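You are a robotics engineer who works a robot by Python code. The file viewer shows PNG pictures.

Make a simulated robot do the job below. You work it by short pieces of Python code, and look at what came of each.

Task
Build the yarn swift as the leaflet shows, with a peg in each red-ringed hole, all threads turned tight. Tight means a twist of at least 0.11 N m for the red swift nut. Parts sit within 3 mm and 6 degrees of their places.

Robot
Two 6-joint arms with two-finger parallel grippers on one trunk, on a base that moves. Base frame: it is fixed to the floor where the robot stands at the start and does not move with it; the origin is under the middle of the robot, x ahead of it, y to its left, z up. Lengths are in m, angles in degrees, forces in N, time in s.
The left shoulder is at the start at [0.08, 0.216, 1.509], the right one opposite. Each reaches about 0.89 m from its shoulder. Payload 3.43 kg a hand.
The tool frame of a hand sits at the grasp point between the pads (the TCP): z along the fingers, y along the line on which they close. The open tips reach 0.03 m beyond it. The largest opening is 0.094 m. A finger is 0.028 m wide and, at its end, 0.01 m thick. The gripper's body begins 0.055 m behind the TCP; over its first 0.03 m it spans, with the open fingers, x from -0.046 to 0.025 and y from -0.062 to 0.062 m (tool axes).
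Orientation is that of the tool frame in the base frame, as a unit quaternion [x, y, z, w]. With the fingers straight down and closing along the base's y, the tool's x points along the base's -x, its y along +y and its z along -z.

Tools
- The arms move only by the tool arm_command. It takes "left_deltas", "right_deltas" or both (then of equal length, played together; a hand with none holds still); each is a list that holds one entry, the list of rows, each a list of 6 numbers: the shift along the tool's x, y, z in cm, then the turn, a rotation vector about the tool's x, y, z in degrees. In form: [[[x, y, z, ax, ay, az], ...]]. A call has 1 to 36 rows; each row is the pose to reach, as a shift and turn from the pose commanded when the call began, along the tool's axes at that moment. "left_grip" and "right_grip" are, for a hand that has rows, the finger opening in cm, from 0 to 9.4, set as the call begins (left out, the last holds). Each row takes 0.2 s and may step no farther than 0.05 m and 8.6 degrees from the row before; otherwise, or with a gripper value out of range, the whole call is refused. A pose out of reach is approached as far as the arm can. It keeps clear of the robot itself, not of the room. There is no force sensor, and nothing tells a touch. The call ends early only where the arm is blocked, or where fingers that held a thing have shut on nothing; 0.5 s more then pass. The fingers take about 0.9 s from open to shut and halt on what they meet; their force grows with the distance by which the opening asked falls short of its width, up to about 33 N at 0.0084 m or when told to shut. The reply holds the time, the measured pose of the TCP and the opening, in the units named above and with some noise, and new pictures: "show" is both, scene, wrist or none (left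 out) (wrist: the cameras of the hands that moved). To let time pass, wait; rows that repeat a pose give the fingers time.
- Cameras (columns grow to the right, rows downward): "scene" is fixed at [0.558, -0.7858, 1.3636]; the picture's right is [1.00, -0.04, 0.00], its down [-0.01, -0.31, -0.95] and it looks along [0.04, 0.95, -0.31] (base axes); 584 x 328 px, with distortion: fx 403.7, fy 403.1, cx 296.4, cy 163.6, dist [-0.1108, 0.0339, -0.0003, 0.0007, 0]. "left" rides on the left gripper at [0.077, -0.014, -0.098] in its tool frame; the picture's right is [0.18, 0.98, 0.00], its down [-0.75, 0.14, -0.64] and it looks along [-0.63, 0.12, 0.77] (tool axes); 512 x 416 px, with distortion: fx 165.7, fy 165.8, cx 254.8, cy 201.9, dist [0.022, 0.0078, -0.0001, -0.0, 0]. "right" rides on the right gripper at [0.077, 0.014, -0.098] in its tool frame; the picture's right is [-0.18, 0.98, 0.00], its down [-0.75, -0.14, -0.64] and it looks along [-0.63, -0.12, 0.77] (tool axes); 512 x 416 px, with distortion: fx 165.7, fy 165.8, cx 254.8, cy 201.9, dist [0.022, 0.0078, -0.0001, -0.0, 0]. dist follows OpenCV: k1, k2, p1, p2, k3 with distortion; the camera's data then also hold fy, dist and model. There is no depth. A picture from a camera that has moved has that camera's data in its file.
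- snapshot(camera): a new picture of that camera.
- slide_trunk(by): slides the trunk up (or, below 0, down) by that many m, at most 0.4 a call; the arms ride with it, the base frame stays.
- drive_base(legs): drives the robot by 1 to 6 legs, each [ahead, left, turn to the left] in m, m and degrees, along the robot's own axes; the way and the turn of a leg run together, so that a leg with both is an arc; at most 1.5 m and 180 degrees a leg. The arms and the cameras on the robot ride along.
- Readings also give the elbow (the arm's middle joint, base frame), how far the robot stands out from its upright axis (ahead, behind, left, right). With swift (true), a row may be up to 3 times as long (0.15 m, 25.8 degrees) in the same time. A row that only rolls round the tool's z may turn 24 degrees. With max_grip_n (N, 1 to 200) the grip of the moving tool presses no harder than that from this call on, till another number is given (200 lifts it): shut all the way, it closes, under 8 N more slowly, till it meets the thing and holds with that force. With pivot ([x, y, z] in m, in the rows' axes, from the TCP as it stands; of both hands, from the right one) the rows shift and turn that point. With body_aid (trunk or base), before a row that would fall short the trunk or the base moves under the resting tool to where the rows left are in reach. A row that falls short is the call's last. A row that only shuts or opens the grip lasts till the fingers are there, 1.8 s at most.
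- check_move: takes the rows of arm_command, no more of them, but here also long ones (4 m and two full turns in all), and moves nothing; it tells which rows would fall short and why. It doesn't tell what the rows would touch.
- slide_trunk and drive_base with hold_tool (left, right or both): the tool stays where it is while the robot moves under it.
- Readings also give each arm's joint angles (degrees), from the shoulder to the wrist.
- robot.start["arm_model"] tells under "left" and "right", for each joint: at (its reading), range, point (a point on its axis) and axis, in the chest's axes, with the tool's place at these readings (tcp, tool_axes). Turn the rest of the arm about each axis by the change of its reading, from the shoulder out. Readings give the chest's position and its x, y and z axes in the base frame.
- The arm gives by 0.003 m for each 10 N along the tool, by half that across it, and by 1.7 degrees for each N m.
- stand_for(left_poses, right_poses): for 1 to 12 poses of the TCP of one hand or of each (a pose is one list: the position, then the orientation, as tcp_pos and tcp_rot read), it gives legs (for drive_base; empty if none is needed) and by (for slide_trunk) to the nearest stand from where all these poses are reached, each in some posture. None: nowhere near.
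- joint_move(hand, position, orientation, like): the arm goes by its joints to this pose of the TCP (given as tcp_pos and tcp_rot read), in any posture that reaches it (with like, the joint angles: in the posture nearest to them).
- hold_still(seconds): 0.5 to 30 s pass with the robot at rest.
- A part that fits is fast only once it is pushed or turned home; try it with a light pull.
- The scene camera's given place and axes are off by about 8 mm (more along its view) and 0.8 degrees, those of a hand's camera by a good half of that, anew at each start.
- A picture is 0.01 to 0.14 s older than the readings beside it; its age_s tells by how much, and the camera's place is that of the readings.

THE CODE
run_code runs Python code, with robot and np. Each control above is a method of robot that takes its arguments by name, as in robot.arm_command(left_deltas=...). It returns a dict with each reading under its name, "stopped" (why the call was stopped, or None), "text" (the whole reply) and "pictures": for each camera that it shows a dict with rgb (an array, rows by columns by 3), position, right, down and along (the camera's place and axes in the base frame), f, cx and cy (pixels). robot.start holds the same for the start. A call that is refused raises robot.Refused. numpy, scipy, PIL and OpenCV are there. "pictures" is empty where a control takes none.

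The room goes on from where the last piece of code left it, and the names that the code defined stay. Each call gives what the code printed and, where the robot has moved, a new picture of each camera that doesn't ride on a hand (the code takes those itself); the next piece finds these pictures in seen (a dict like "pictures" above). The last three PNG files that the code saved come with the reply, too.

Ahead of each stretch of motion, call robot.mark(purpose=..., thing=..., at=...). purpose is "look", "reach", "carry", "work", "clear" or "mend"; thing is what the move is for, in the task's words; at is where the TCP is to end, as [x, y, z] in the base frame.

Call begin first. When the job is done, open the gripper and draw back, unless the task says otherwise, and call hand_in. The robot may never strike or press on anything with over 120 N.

Request:
begin()

```text
The code runs in /workdir/runs/start0.
time: 0.0
left_tcp_pos: [0.4849, 0.4007, 0.9988]
left_tcp_rot: [0.0, 1.0, 0.0, -0.001]
left_gripper_width: 0.0939
left_joint angles: [24.5, 14.7, 0.0, 88.7, 0.0, -103.4, -24.5]
left_elbow: [0.1955, 0.2706, 1.1677]
right_tcp_pos: [0.5543, 0.0257, 1.1183]
right_tcp_rot: [0.001, 1.0, -0.001, 0.0]
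right_gripper_width: 0.0939
right_joint angles: [-26.9, 32.8, 0.0, 82.1, 0.0, -114.9, 26.9]
right_elbow: [0.2867, -0.1152, 1.2241]
trunk travel left (down, up): [-0.84, 0.0]
robot x, y, heading: [-0.0006, 0.0009, 0.2]
stands out: [0.606, 0.332, 0.463, 0.309]
chest position: [-0.0005, -0.0006, 1.5085]
chest axes: [[1.0, 0.0, -0.0002], [0.0, 1.0, -0.0001], [0.0002, 0.0001, 1.0]]
at 0 s; pictures: scene
```

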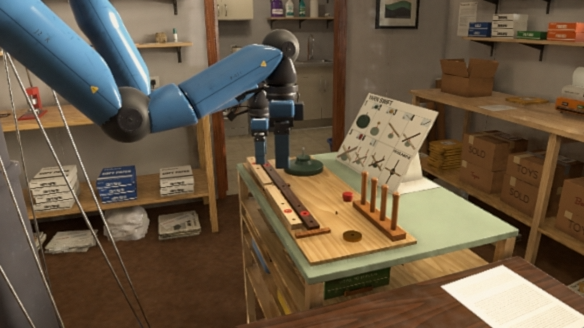

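```python
from PIL import Image
import cv2, json
print(robot.start.keys())
print(robot.start['arm_model'])
P={}
for c in ['scene','left','right']:
    r=robot.snapshot(camera=c)
    p=r['pictures'][c]; P[c]=p
    print(c,{k:v for k,v in p.items() if k!='rgb'})
    im=Image.fromarray(p['rgb']); im=im.resize((im.width*3,im.height*3),Image.LANCZOS); im.save(f'{c}0.png')
print(r['text'])
```

```text
dict_keys(['stopped', 'text', 'time', 'left_tcp_pos', 'left_tcp_rot', 'left_gripper_width', 'left_joint angles', 'left_elbow', 'right_tcp_pos', 'right_tcp_rot', 'right_gripper_width', 'right_joint angles', 'right_elbow', 'trunk travel left (down, up)', 'robot x, y, heading', 'stands out', 'chest position', 'chest axes', 'pictures', 'arm_model'])
{'left': {'at': [24.54, 14.71, 0.0, 88.68, 0.0, -103.39, -24.54], 'range': [[-107.0, 107.0], [-66.0, 124.0], [0.0, 0.0], [2.0, 147.0], [-164.0, 164.0], [-115.0, 115.0], [-172.0, 172.0]], 'point': [[0.0796, 0.2155, 0.1021], [0.0796, 0.2155, 0.0003], [0.1048, 0.227, -0.1049], [0.196, 0.2686, -0.3409], [0.2937, 0.3132, -0.3533], [0.4848, 0.4005, -0.3033], [0.4848, 0.4005, -0.3733]], 'axis': [[-0.0002, -0.0001, 1.0], [0.4154, -0.9097, 0.0], [0.0, 0.0, 0.0], [0.4154, -0.9097, 0.0], [-0.8849, -0.404, -0.2318], [0.4154, -0.9097, 0.0], [-0.0003, -0.0002, 1.0]], 'slides': [False, False, False, False, False, False, False], 'tcp': [0.4848, 0.4005, -0.5083], 'tool_axes': [[-1.0, -0.0001, -0.0003], [-0.0001, 1.0, 0.0002], [0.0003, 0.0002, -1.0]]}, 'right': {'at': [-26.91, 32.76, 0.0, 82.14, 0.0, -114.9, 26.91], 'range': [[-107.0, 107.0], [-66.0, 124.0], [0.0, 0.0], [2.0, 147.0], [-164.0, 164.0], [-115.0, 115.0], [-172.0, 172.0]], 'point': [[0.0796, -0.2158, 0.1021], [0.0796, -0.2158, 0.0002], [0.1321, -0.1891, -0.0912], [0.2823, -0.1129, -0.2845], [0.3784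, -0.0641, -0.2752], [0.5531, 0.0245, -0.1843], [0.5531, 0.0245, -0.2543]], 'axis': [[0.0002, 0.0001, -1.0], [0.4526, -0.8917, 0.0], [0.0, 0.0, 0.0], [0.4526, -0.8917, 0.0], [0.8087, 0.4104, 0.4213], [0.4525, -0.8917, 0.0001], [0.0003, 0.0001, -1.0]], 'slides': [False, False, False, False, False, False, False], 'tcp': [0.5531, 0.0245, -0.3893], 'tool_axes': [[-1.0, 0.0, -0.0003], [0.0, 1.0, 0.0001], [0.0003, 0.0001, -1.0]]}}
scene {'position': array([ 0.558 , -0.7858,  1.3636]), 'right': array([ 0.999 , -0.0443,  0.    ]), 'down': array([-0.0139, -0.3135, -0.9495]), 'along': array([ 0.042 ,  0.9485, -0.3138]), 'f': 403.7, 'cx': 296.4, 'cy': 163.6, 'fy': 403.1, 'dist': array([-0.1108,  0.0339, -0.0003,  0.0007,  0.    ]), 'model': 'radial', 'age_s': 0.032}
left {'position': array([0.4093, 0.3856, 1.0984]), 'right': array([-0.1838,  0.983 ,  0.0012]), 'down': array([0.7532, 0.14  , 0.6426]), 'along': array([ 0.6315,  0.119 , -0.7662]), 'f': 165.7, 'cx': 254.8, 'cy': 201.9, 'fy': 165.8, 'dist': array([ 0.022 ,  0.0078, -0.0001, -0.    ,  0.    ]), 'model': 'radial', 'age_s': 0.026}
right {'position': array([0.4751, 0.0393, 1.216 ]), 'right': array([ 0.1849,  0.9827, -0.001 ]), 'down': array([ 0.754 , -0.1413,  0.6415]), 'along': array([ 0.6303, -0.1194, -0.7671]), 'f': 165.7, 'cx': 254.8, 'cy': 201.9, 'fy': 165.8, 'dist': array([ 0.022 ,  0.0078, -0.0001, -0.    ,  0.    ]), 'model': 'radial', 'age_s': 0.034}
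taken
at 0 s; pictures: scene0.png, left0.png, right0.png
```

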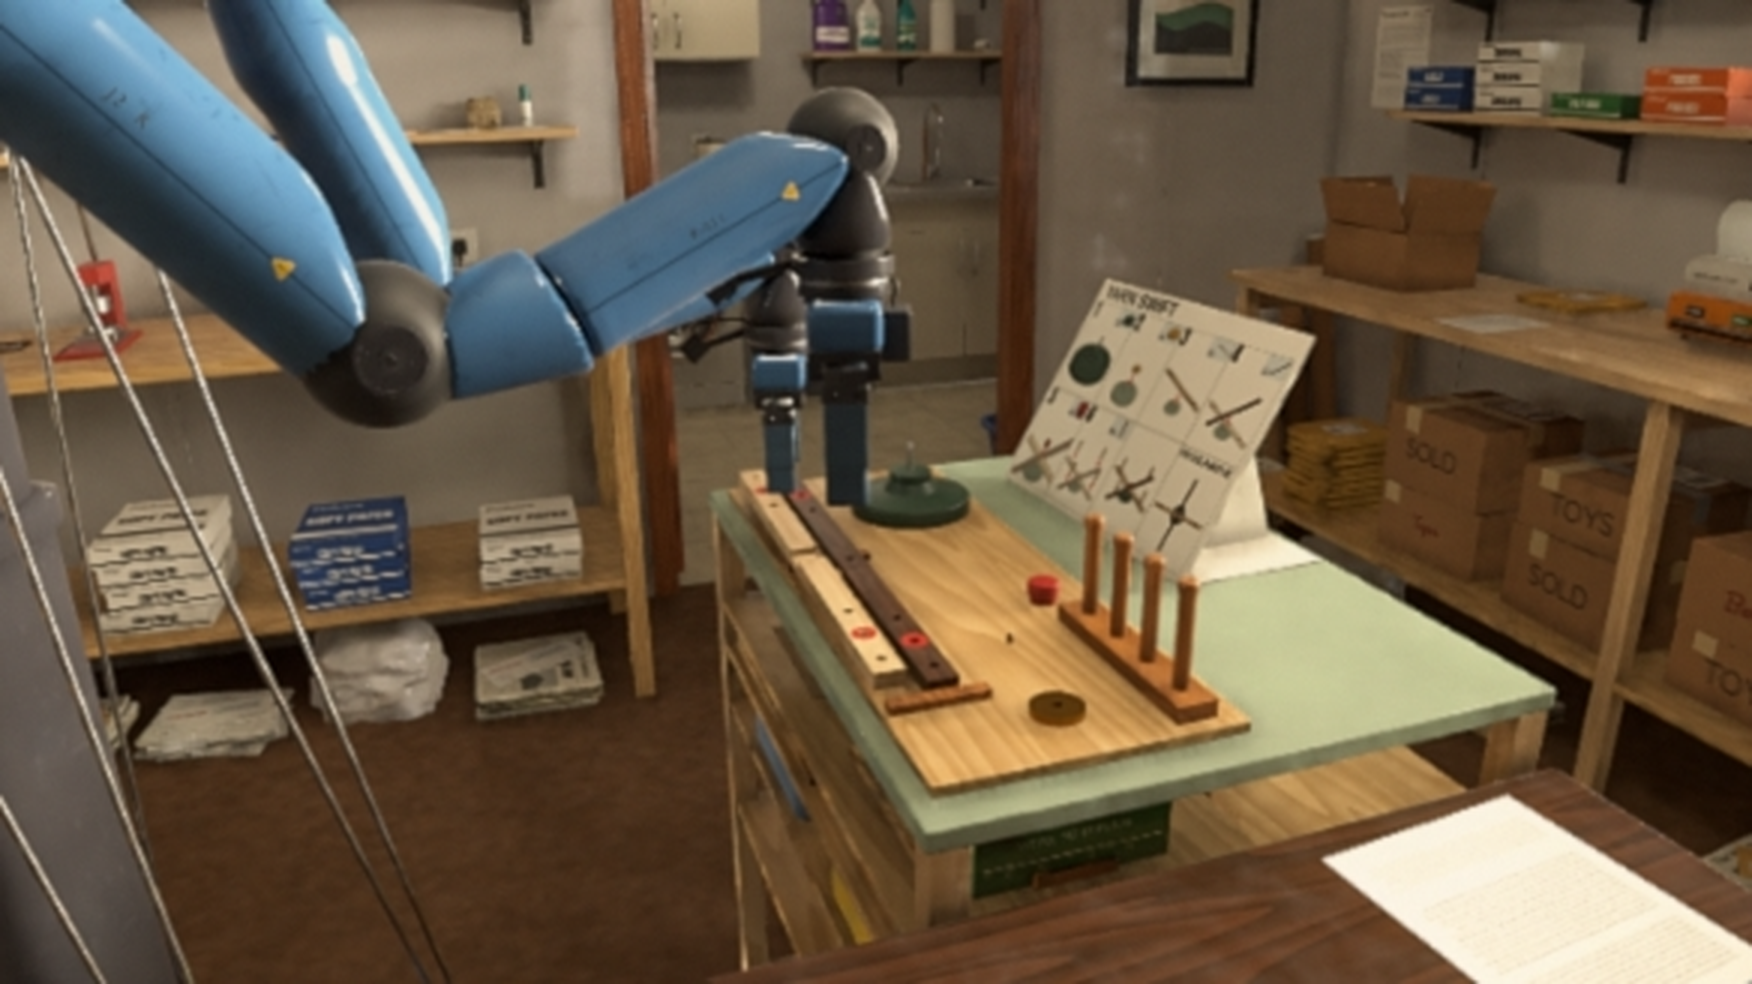

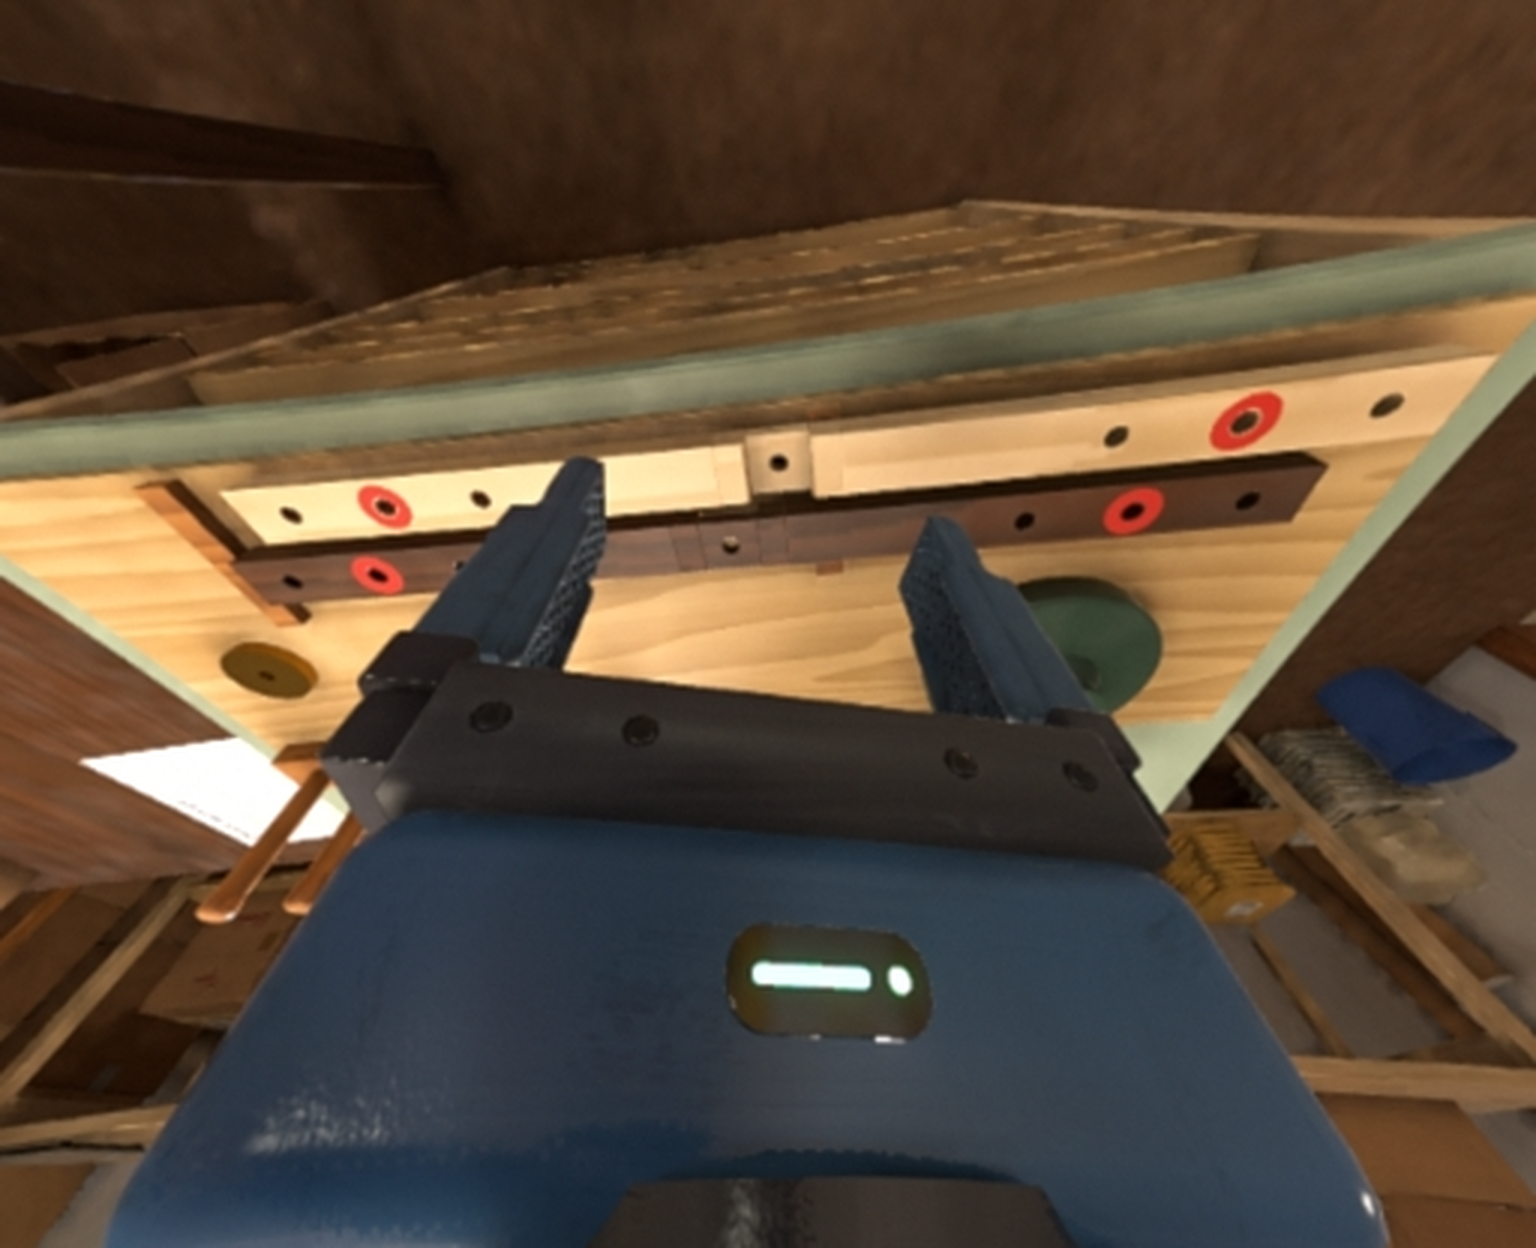

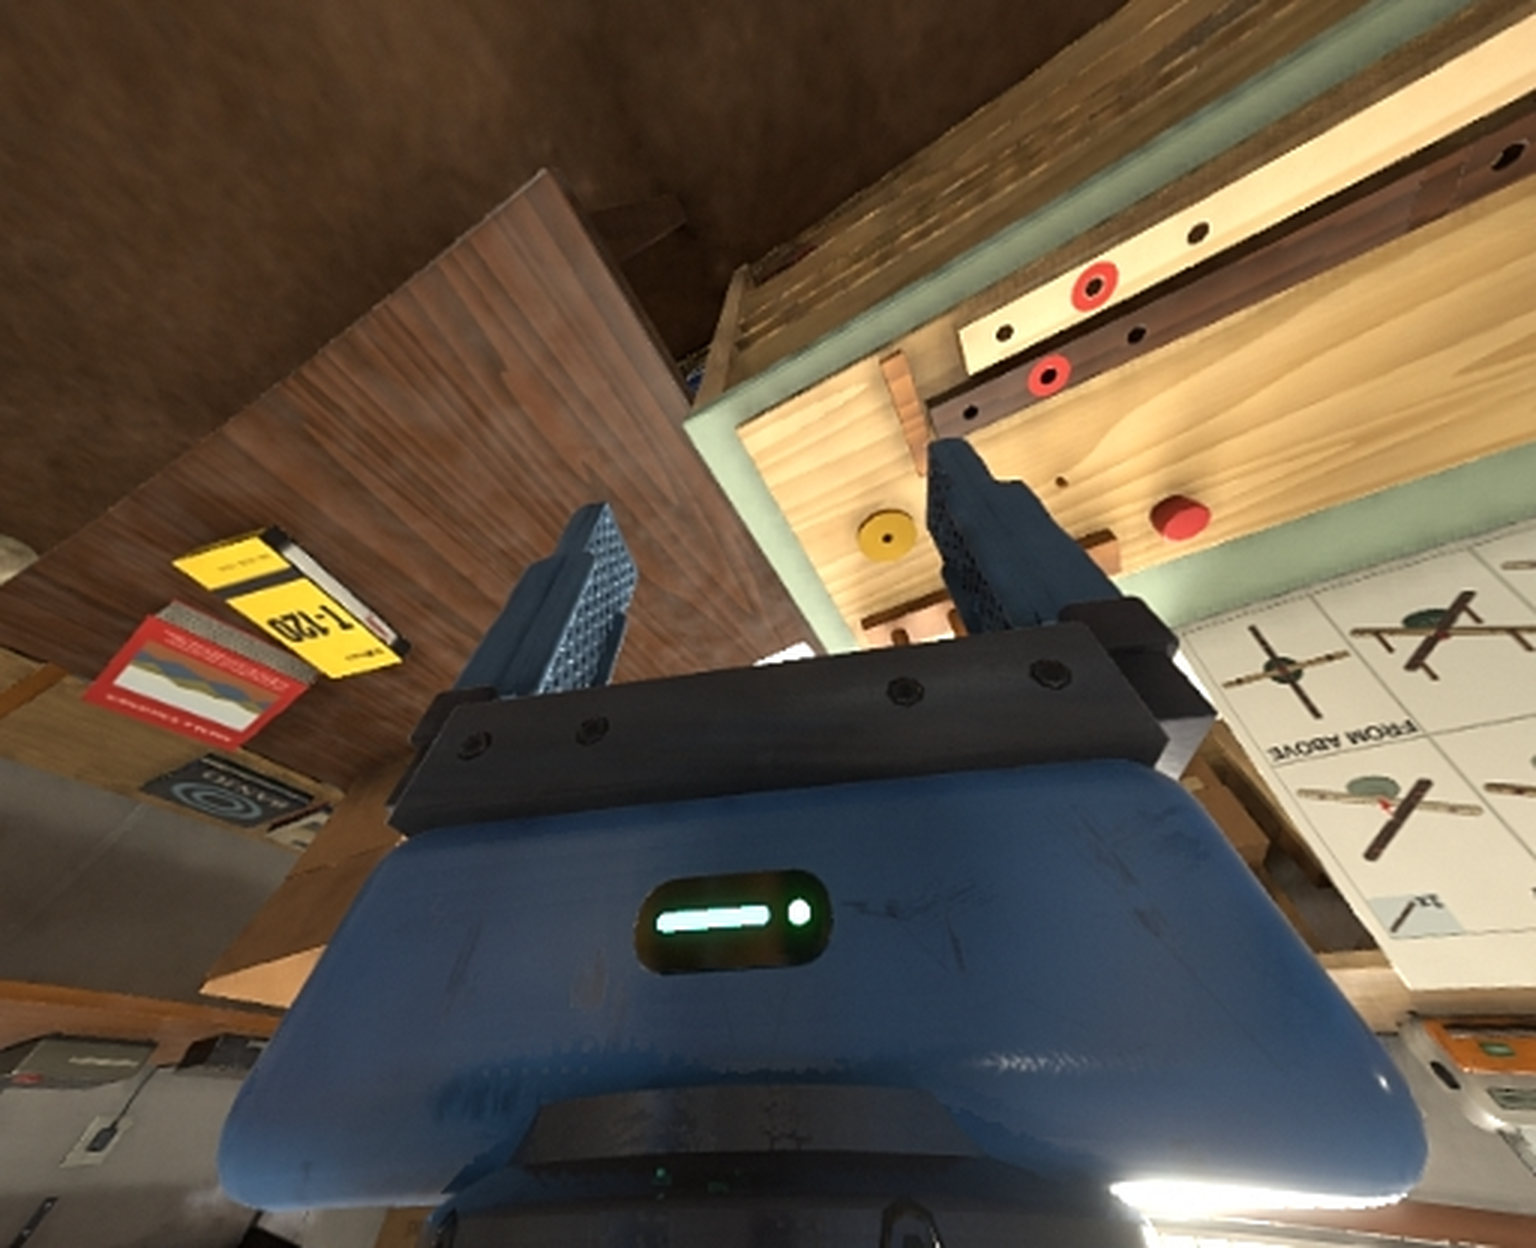

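```python
from scipy.spatial.transform import Rotation as Rot
def snap(c,n=1):
    acc=None;ps=[]
    for i in range(n):
        r=robot.snapshot(camera=c); p=r['pictures'][c]; ps.append(p)
    q=dict(ps[-1]); q['rgb']=np.mean([p['rgb'].astype(float) for p in ps],axis=0).round().astype(np.uint8)
    for k in ['position','right','down','along']: q[k]=np.mean([p[k] for p in ps],axis=0)
    q['reading']={k:v for k,v in r.items() if k not in('pictures','text')}
    return q
def crop(p,x0,y0,x1,y1,s,name,rot=False,grid=False):
    rgb=p['rgb'] if isinstance(p,dict) else p
    im=Image.fromarray(rgb).crop((x0,y0,x1,y1)).resize(((x1-x0)*s,(y1-y0)*s),Image.BICUBIC)
    if grid:
        from PIL import ImageDraw
        d=ImageDraw.Draw(im)
        g=grid if grid is not True else 10
        for x in range((x0//g+1)*g,x1,g):
            X=(x-x0+.5)*s; d.line([(X,0),(X,8)],fill=(0,255,255)); d.text((X+2,8),str(x),fill=(0,255,255))
            for y in range((y0//g+1)*g,y1,g):
                Y=(y-y0+.5)*s; d.ellipse([X-1,Y-1,X+1,Y+1],fill=(0,255,255))
        for y in range((y0//g+1)*g,y1,g):
            Y=(y-y0+.5)*s; d.line([(0,Y),(8,Y)],fill=(0,255,255)); d.text((10,Y-4),str(y),fill=(0,255,255))
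    if rot: im=im.rotate(180)
    im.save(name)
S0=snap('scene',12); L0=snap('left',8); R0=snap('right',8)
print(S0['reading'])
crop(S0,330,85,445,200,10,'a.png')
# rectified leaflet
src=np.float32([[1108/3,278/3],[1316/3,335/3],[1200/3,560/3],[1007/3,475/3]])-0.5
H=cv2.getPerspectiveTransform(src,np.float32([[0,0],[1400,0],[1400,1000],[0,1000]]))
Image.fromarray(cv2.warpPerspective(S0['rgb'],H,(1400,1100),flags=cv2.INTER_CUBIC)).save('b.png')
crop(R0,385,165,512,335,7,'c.png',rot=True)
```

```text
{'stopped': None, 'taken': ''}
at 0 s; pictures: a.png, b.png, c.png
```

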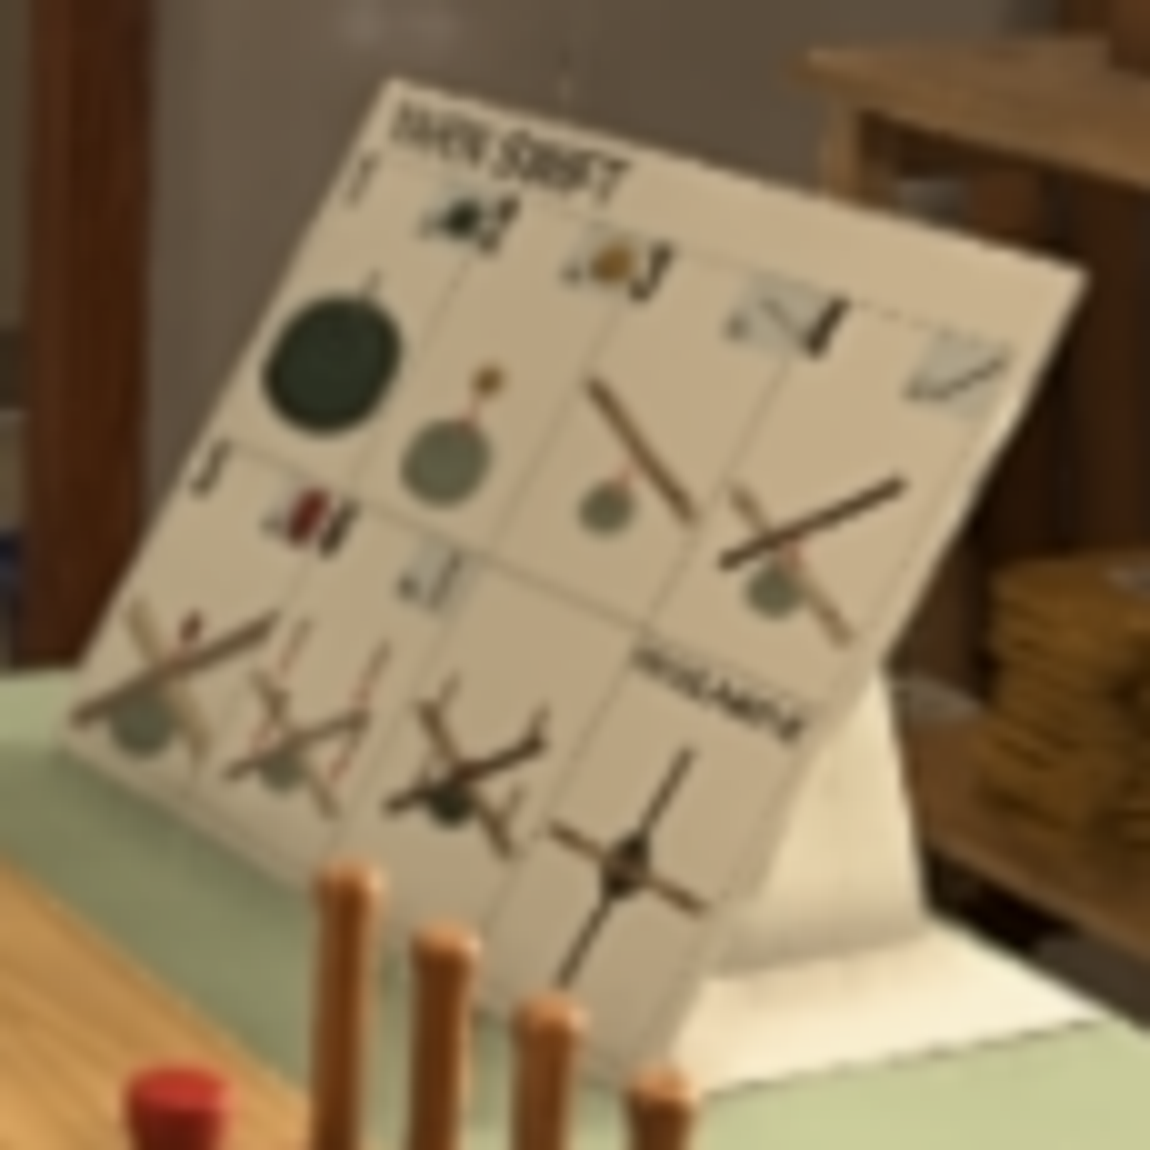

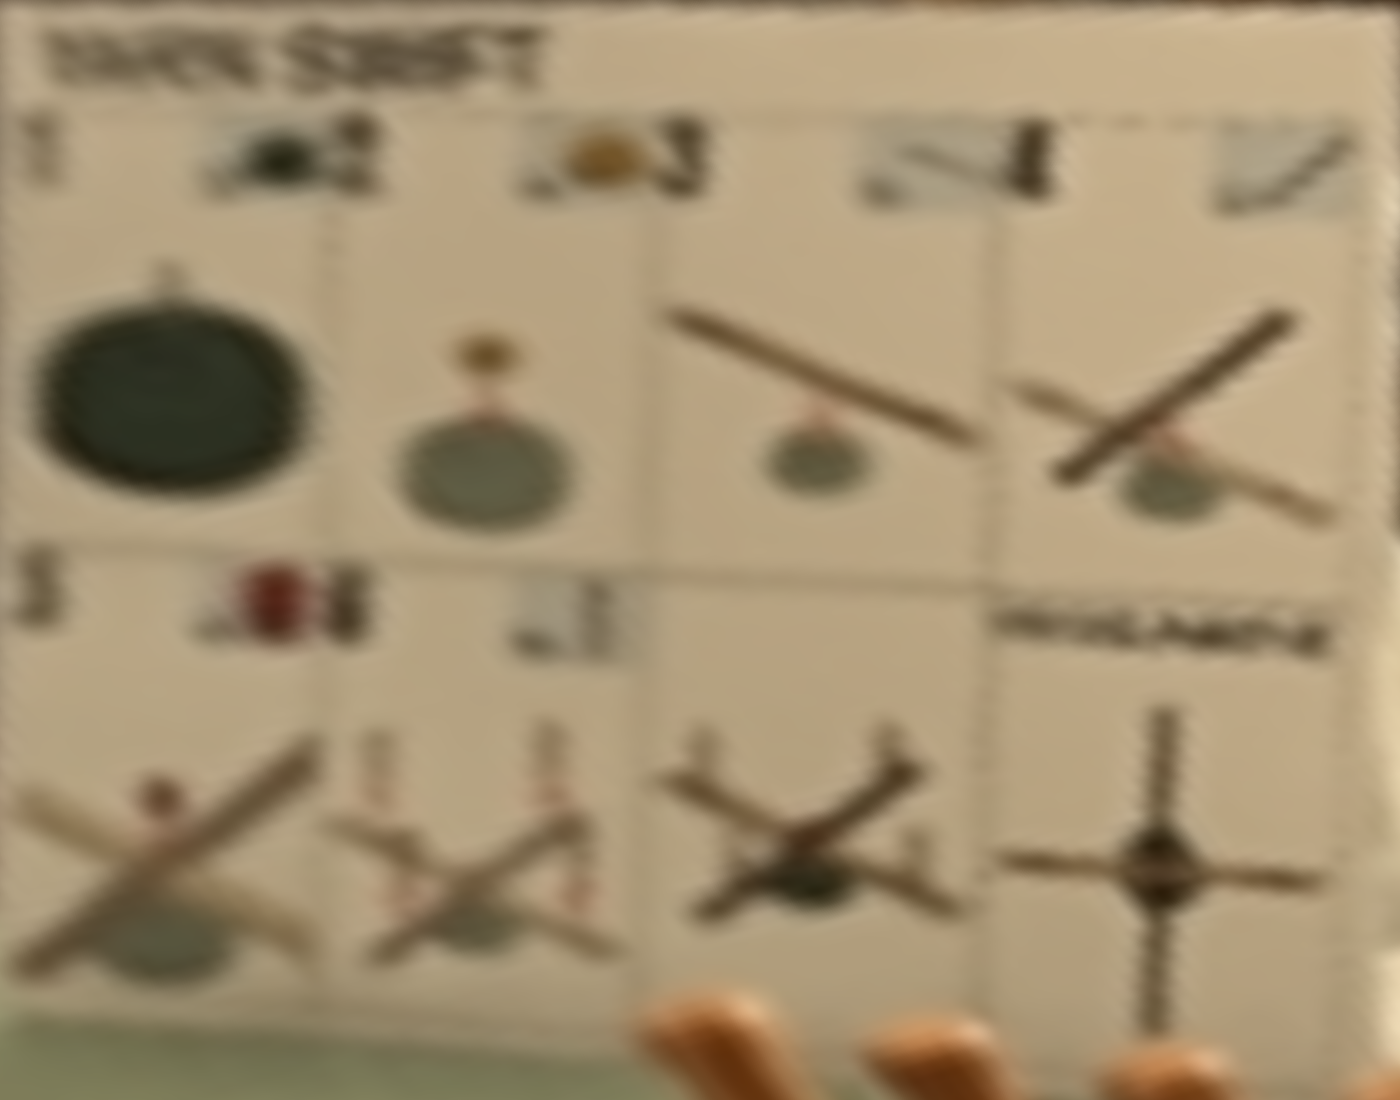

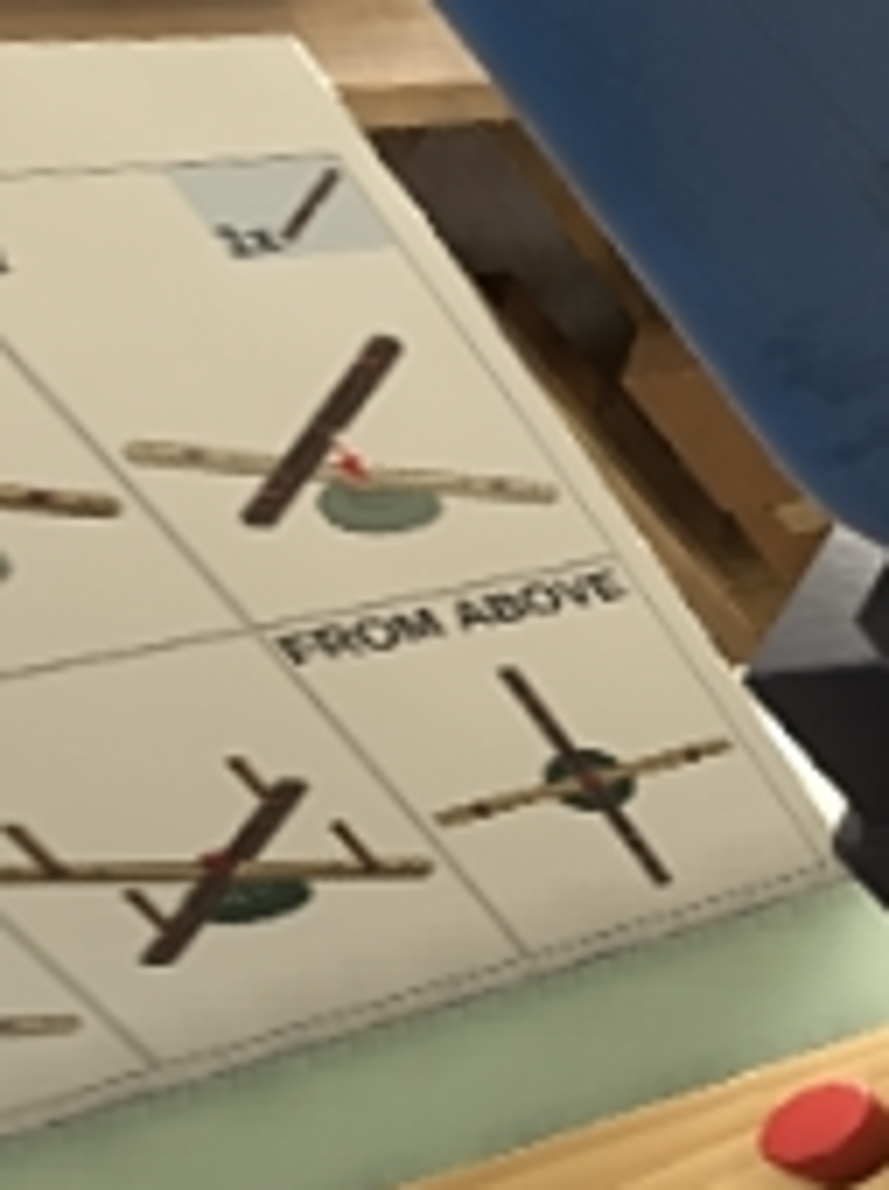

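```python
crop(S0,235,135,425,270,8,'a.png',grid=True)
crop(L0,30,110,280,320,6,'b.png',grid=True)
crop(L0,230,90,512,260,6,'c.png',grid=True)
```

```text
at 0 s; pictures: a.png, b.png, c.png
```

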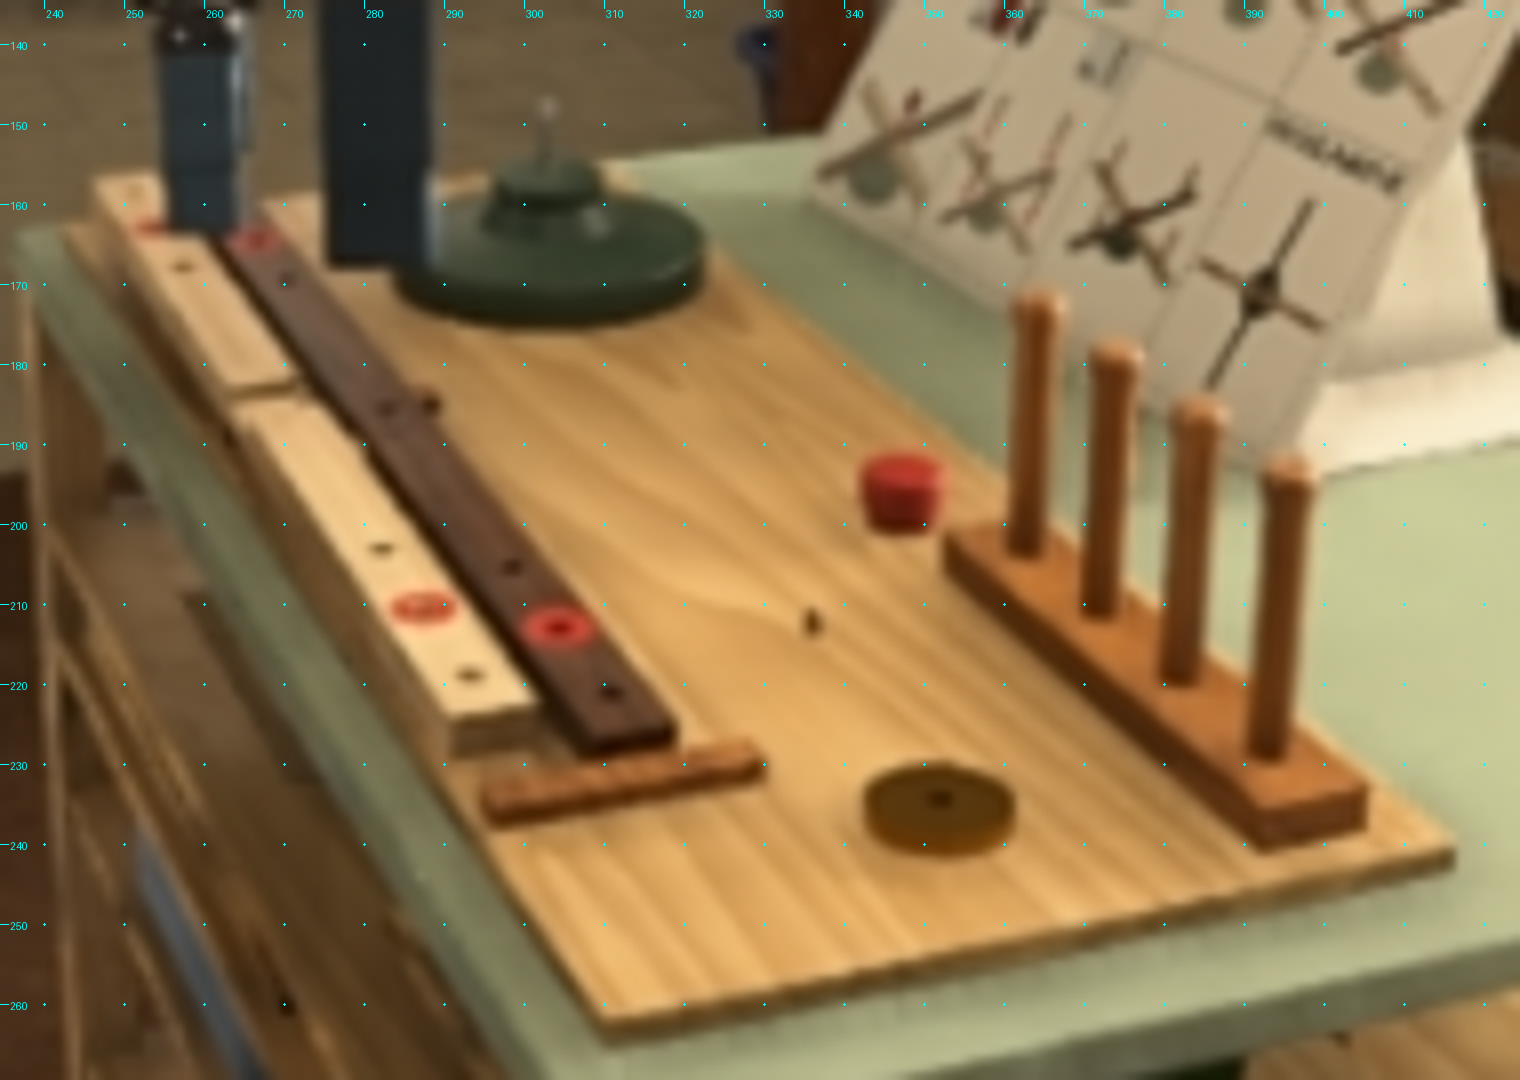

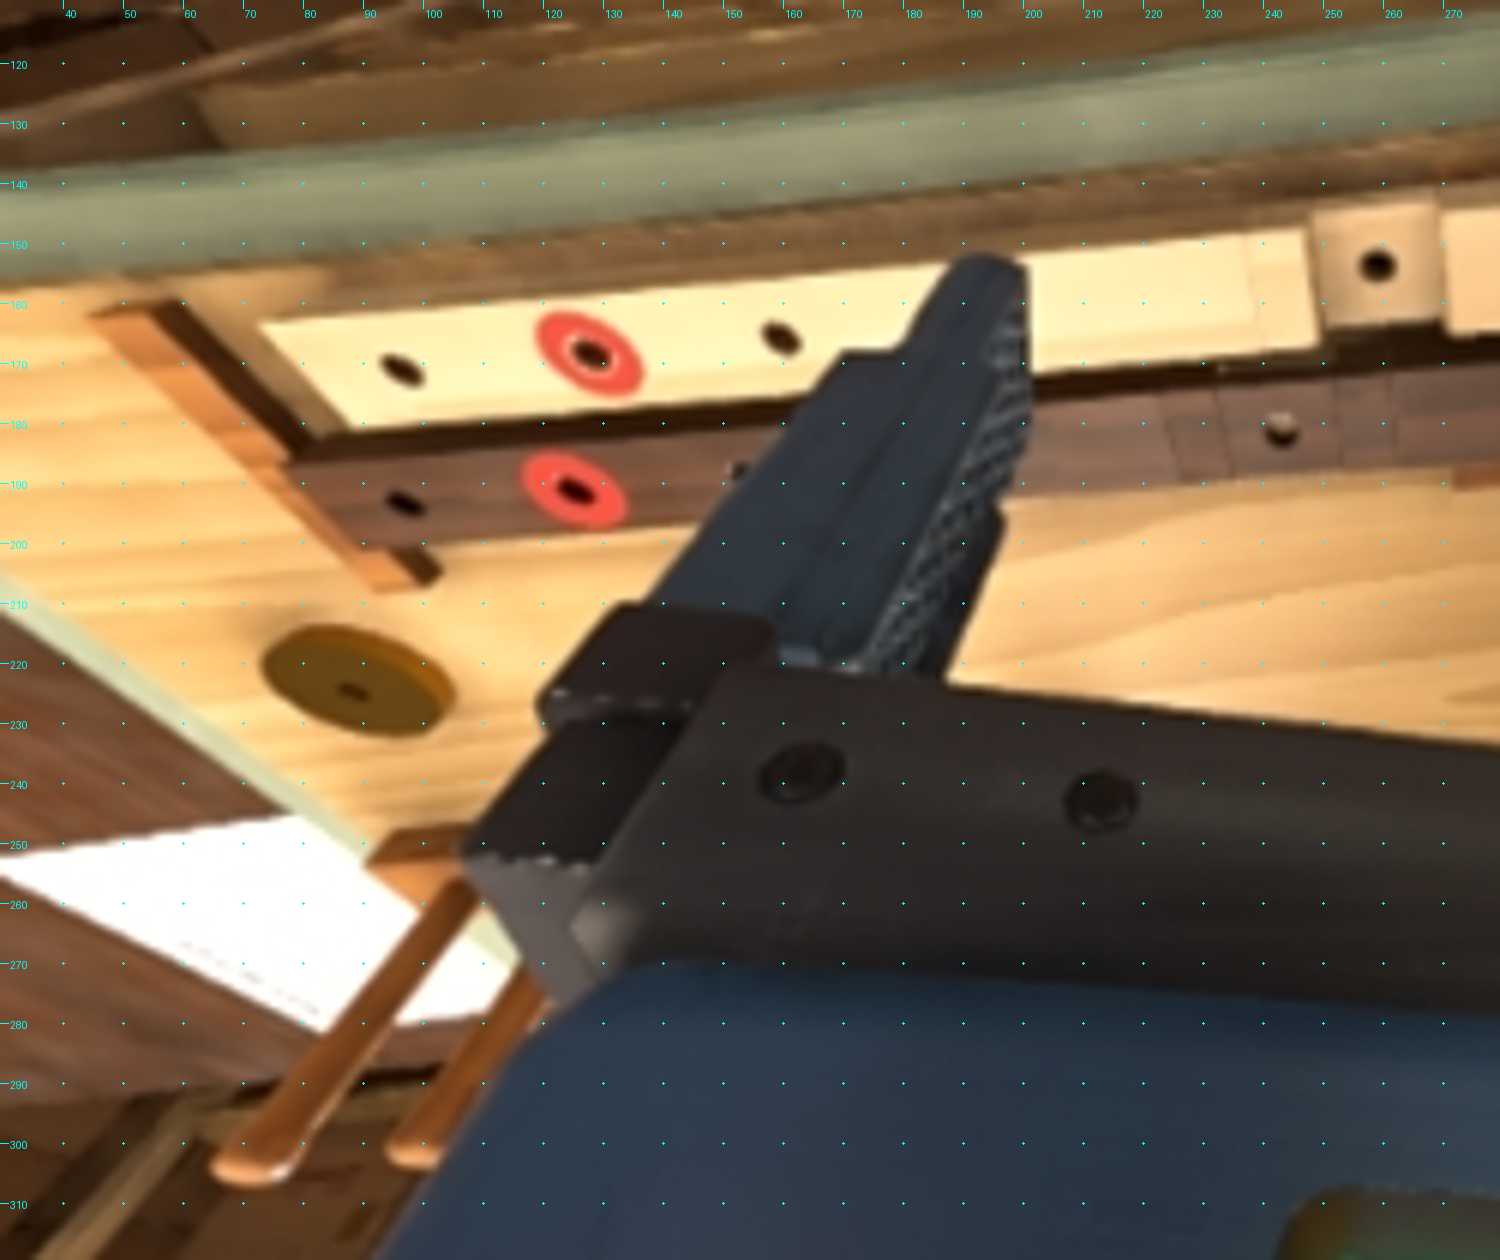

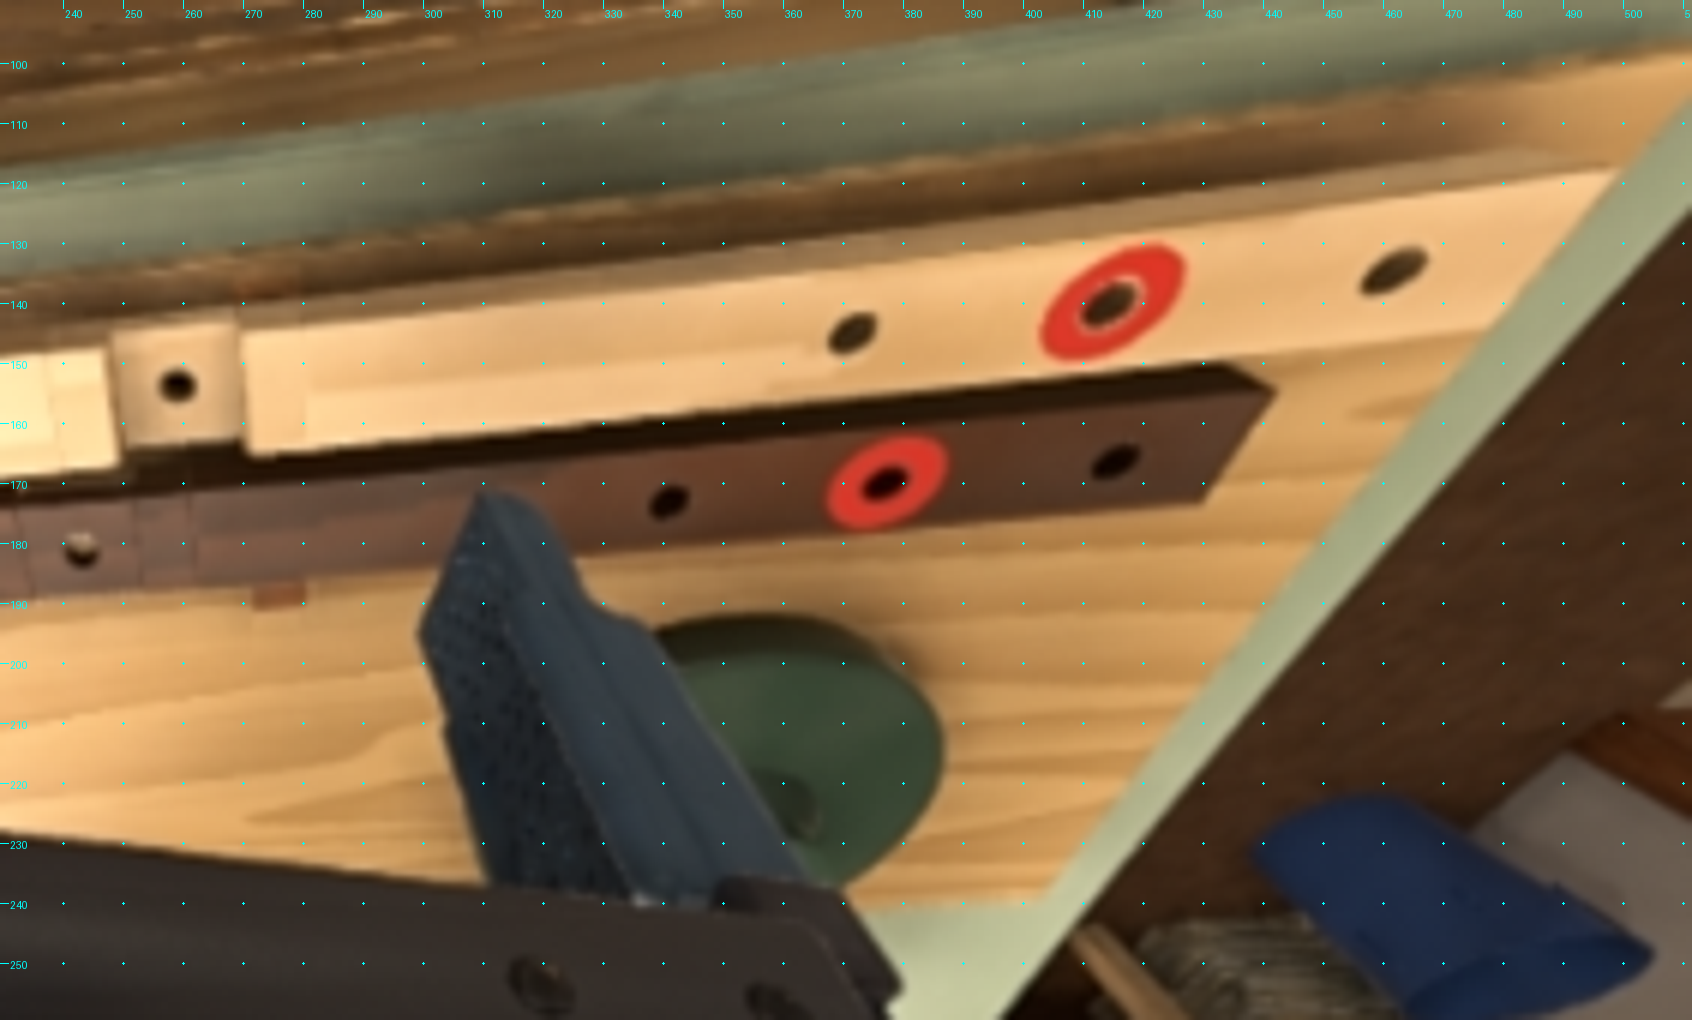

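```python
crop(R0,220,100,430,230,8,'a.png',grid=True)
crop(R0,310,0,512,150,8,'b.png',grid=True)
crop(S0,275,138,330,182,20,'c.png',grid=5)
```

```text
at 0 s; pictures: a.png, b.png, c.png
```

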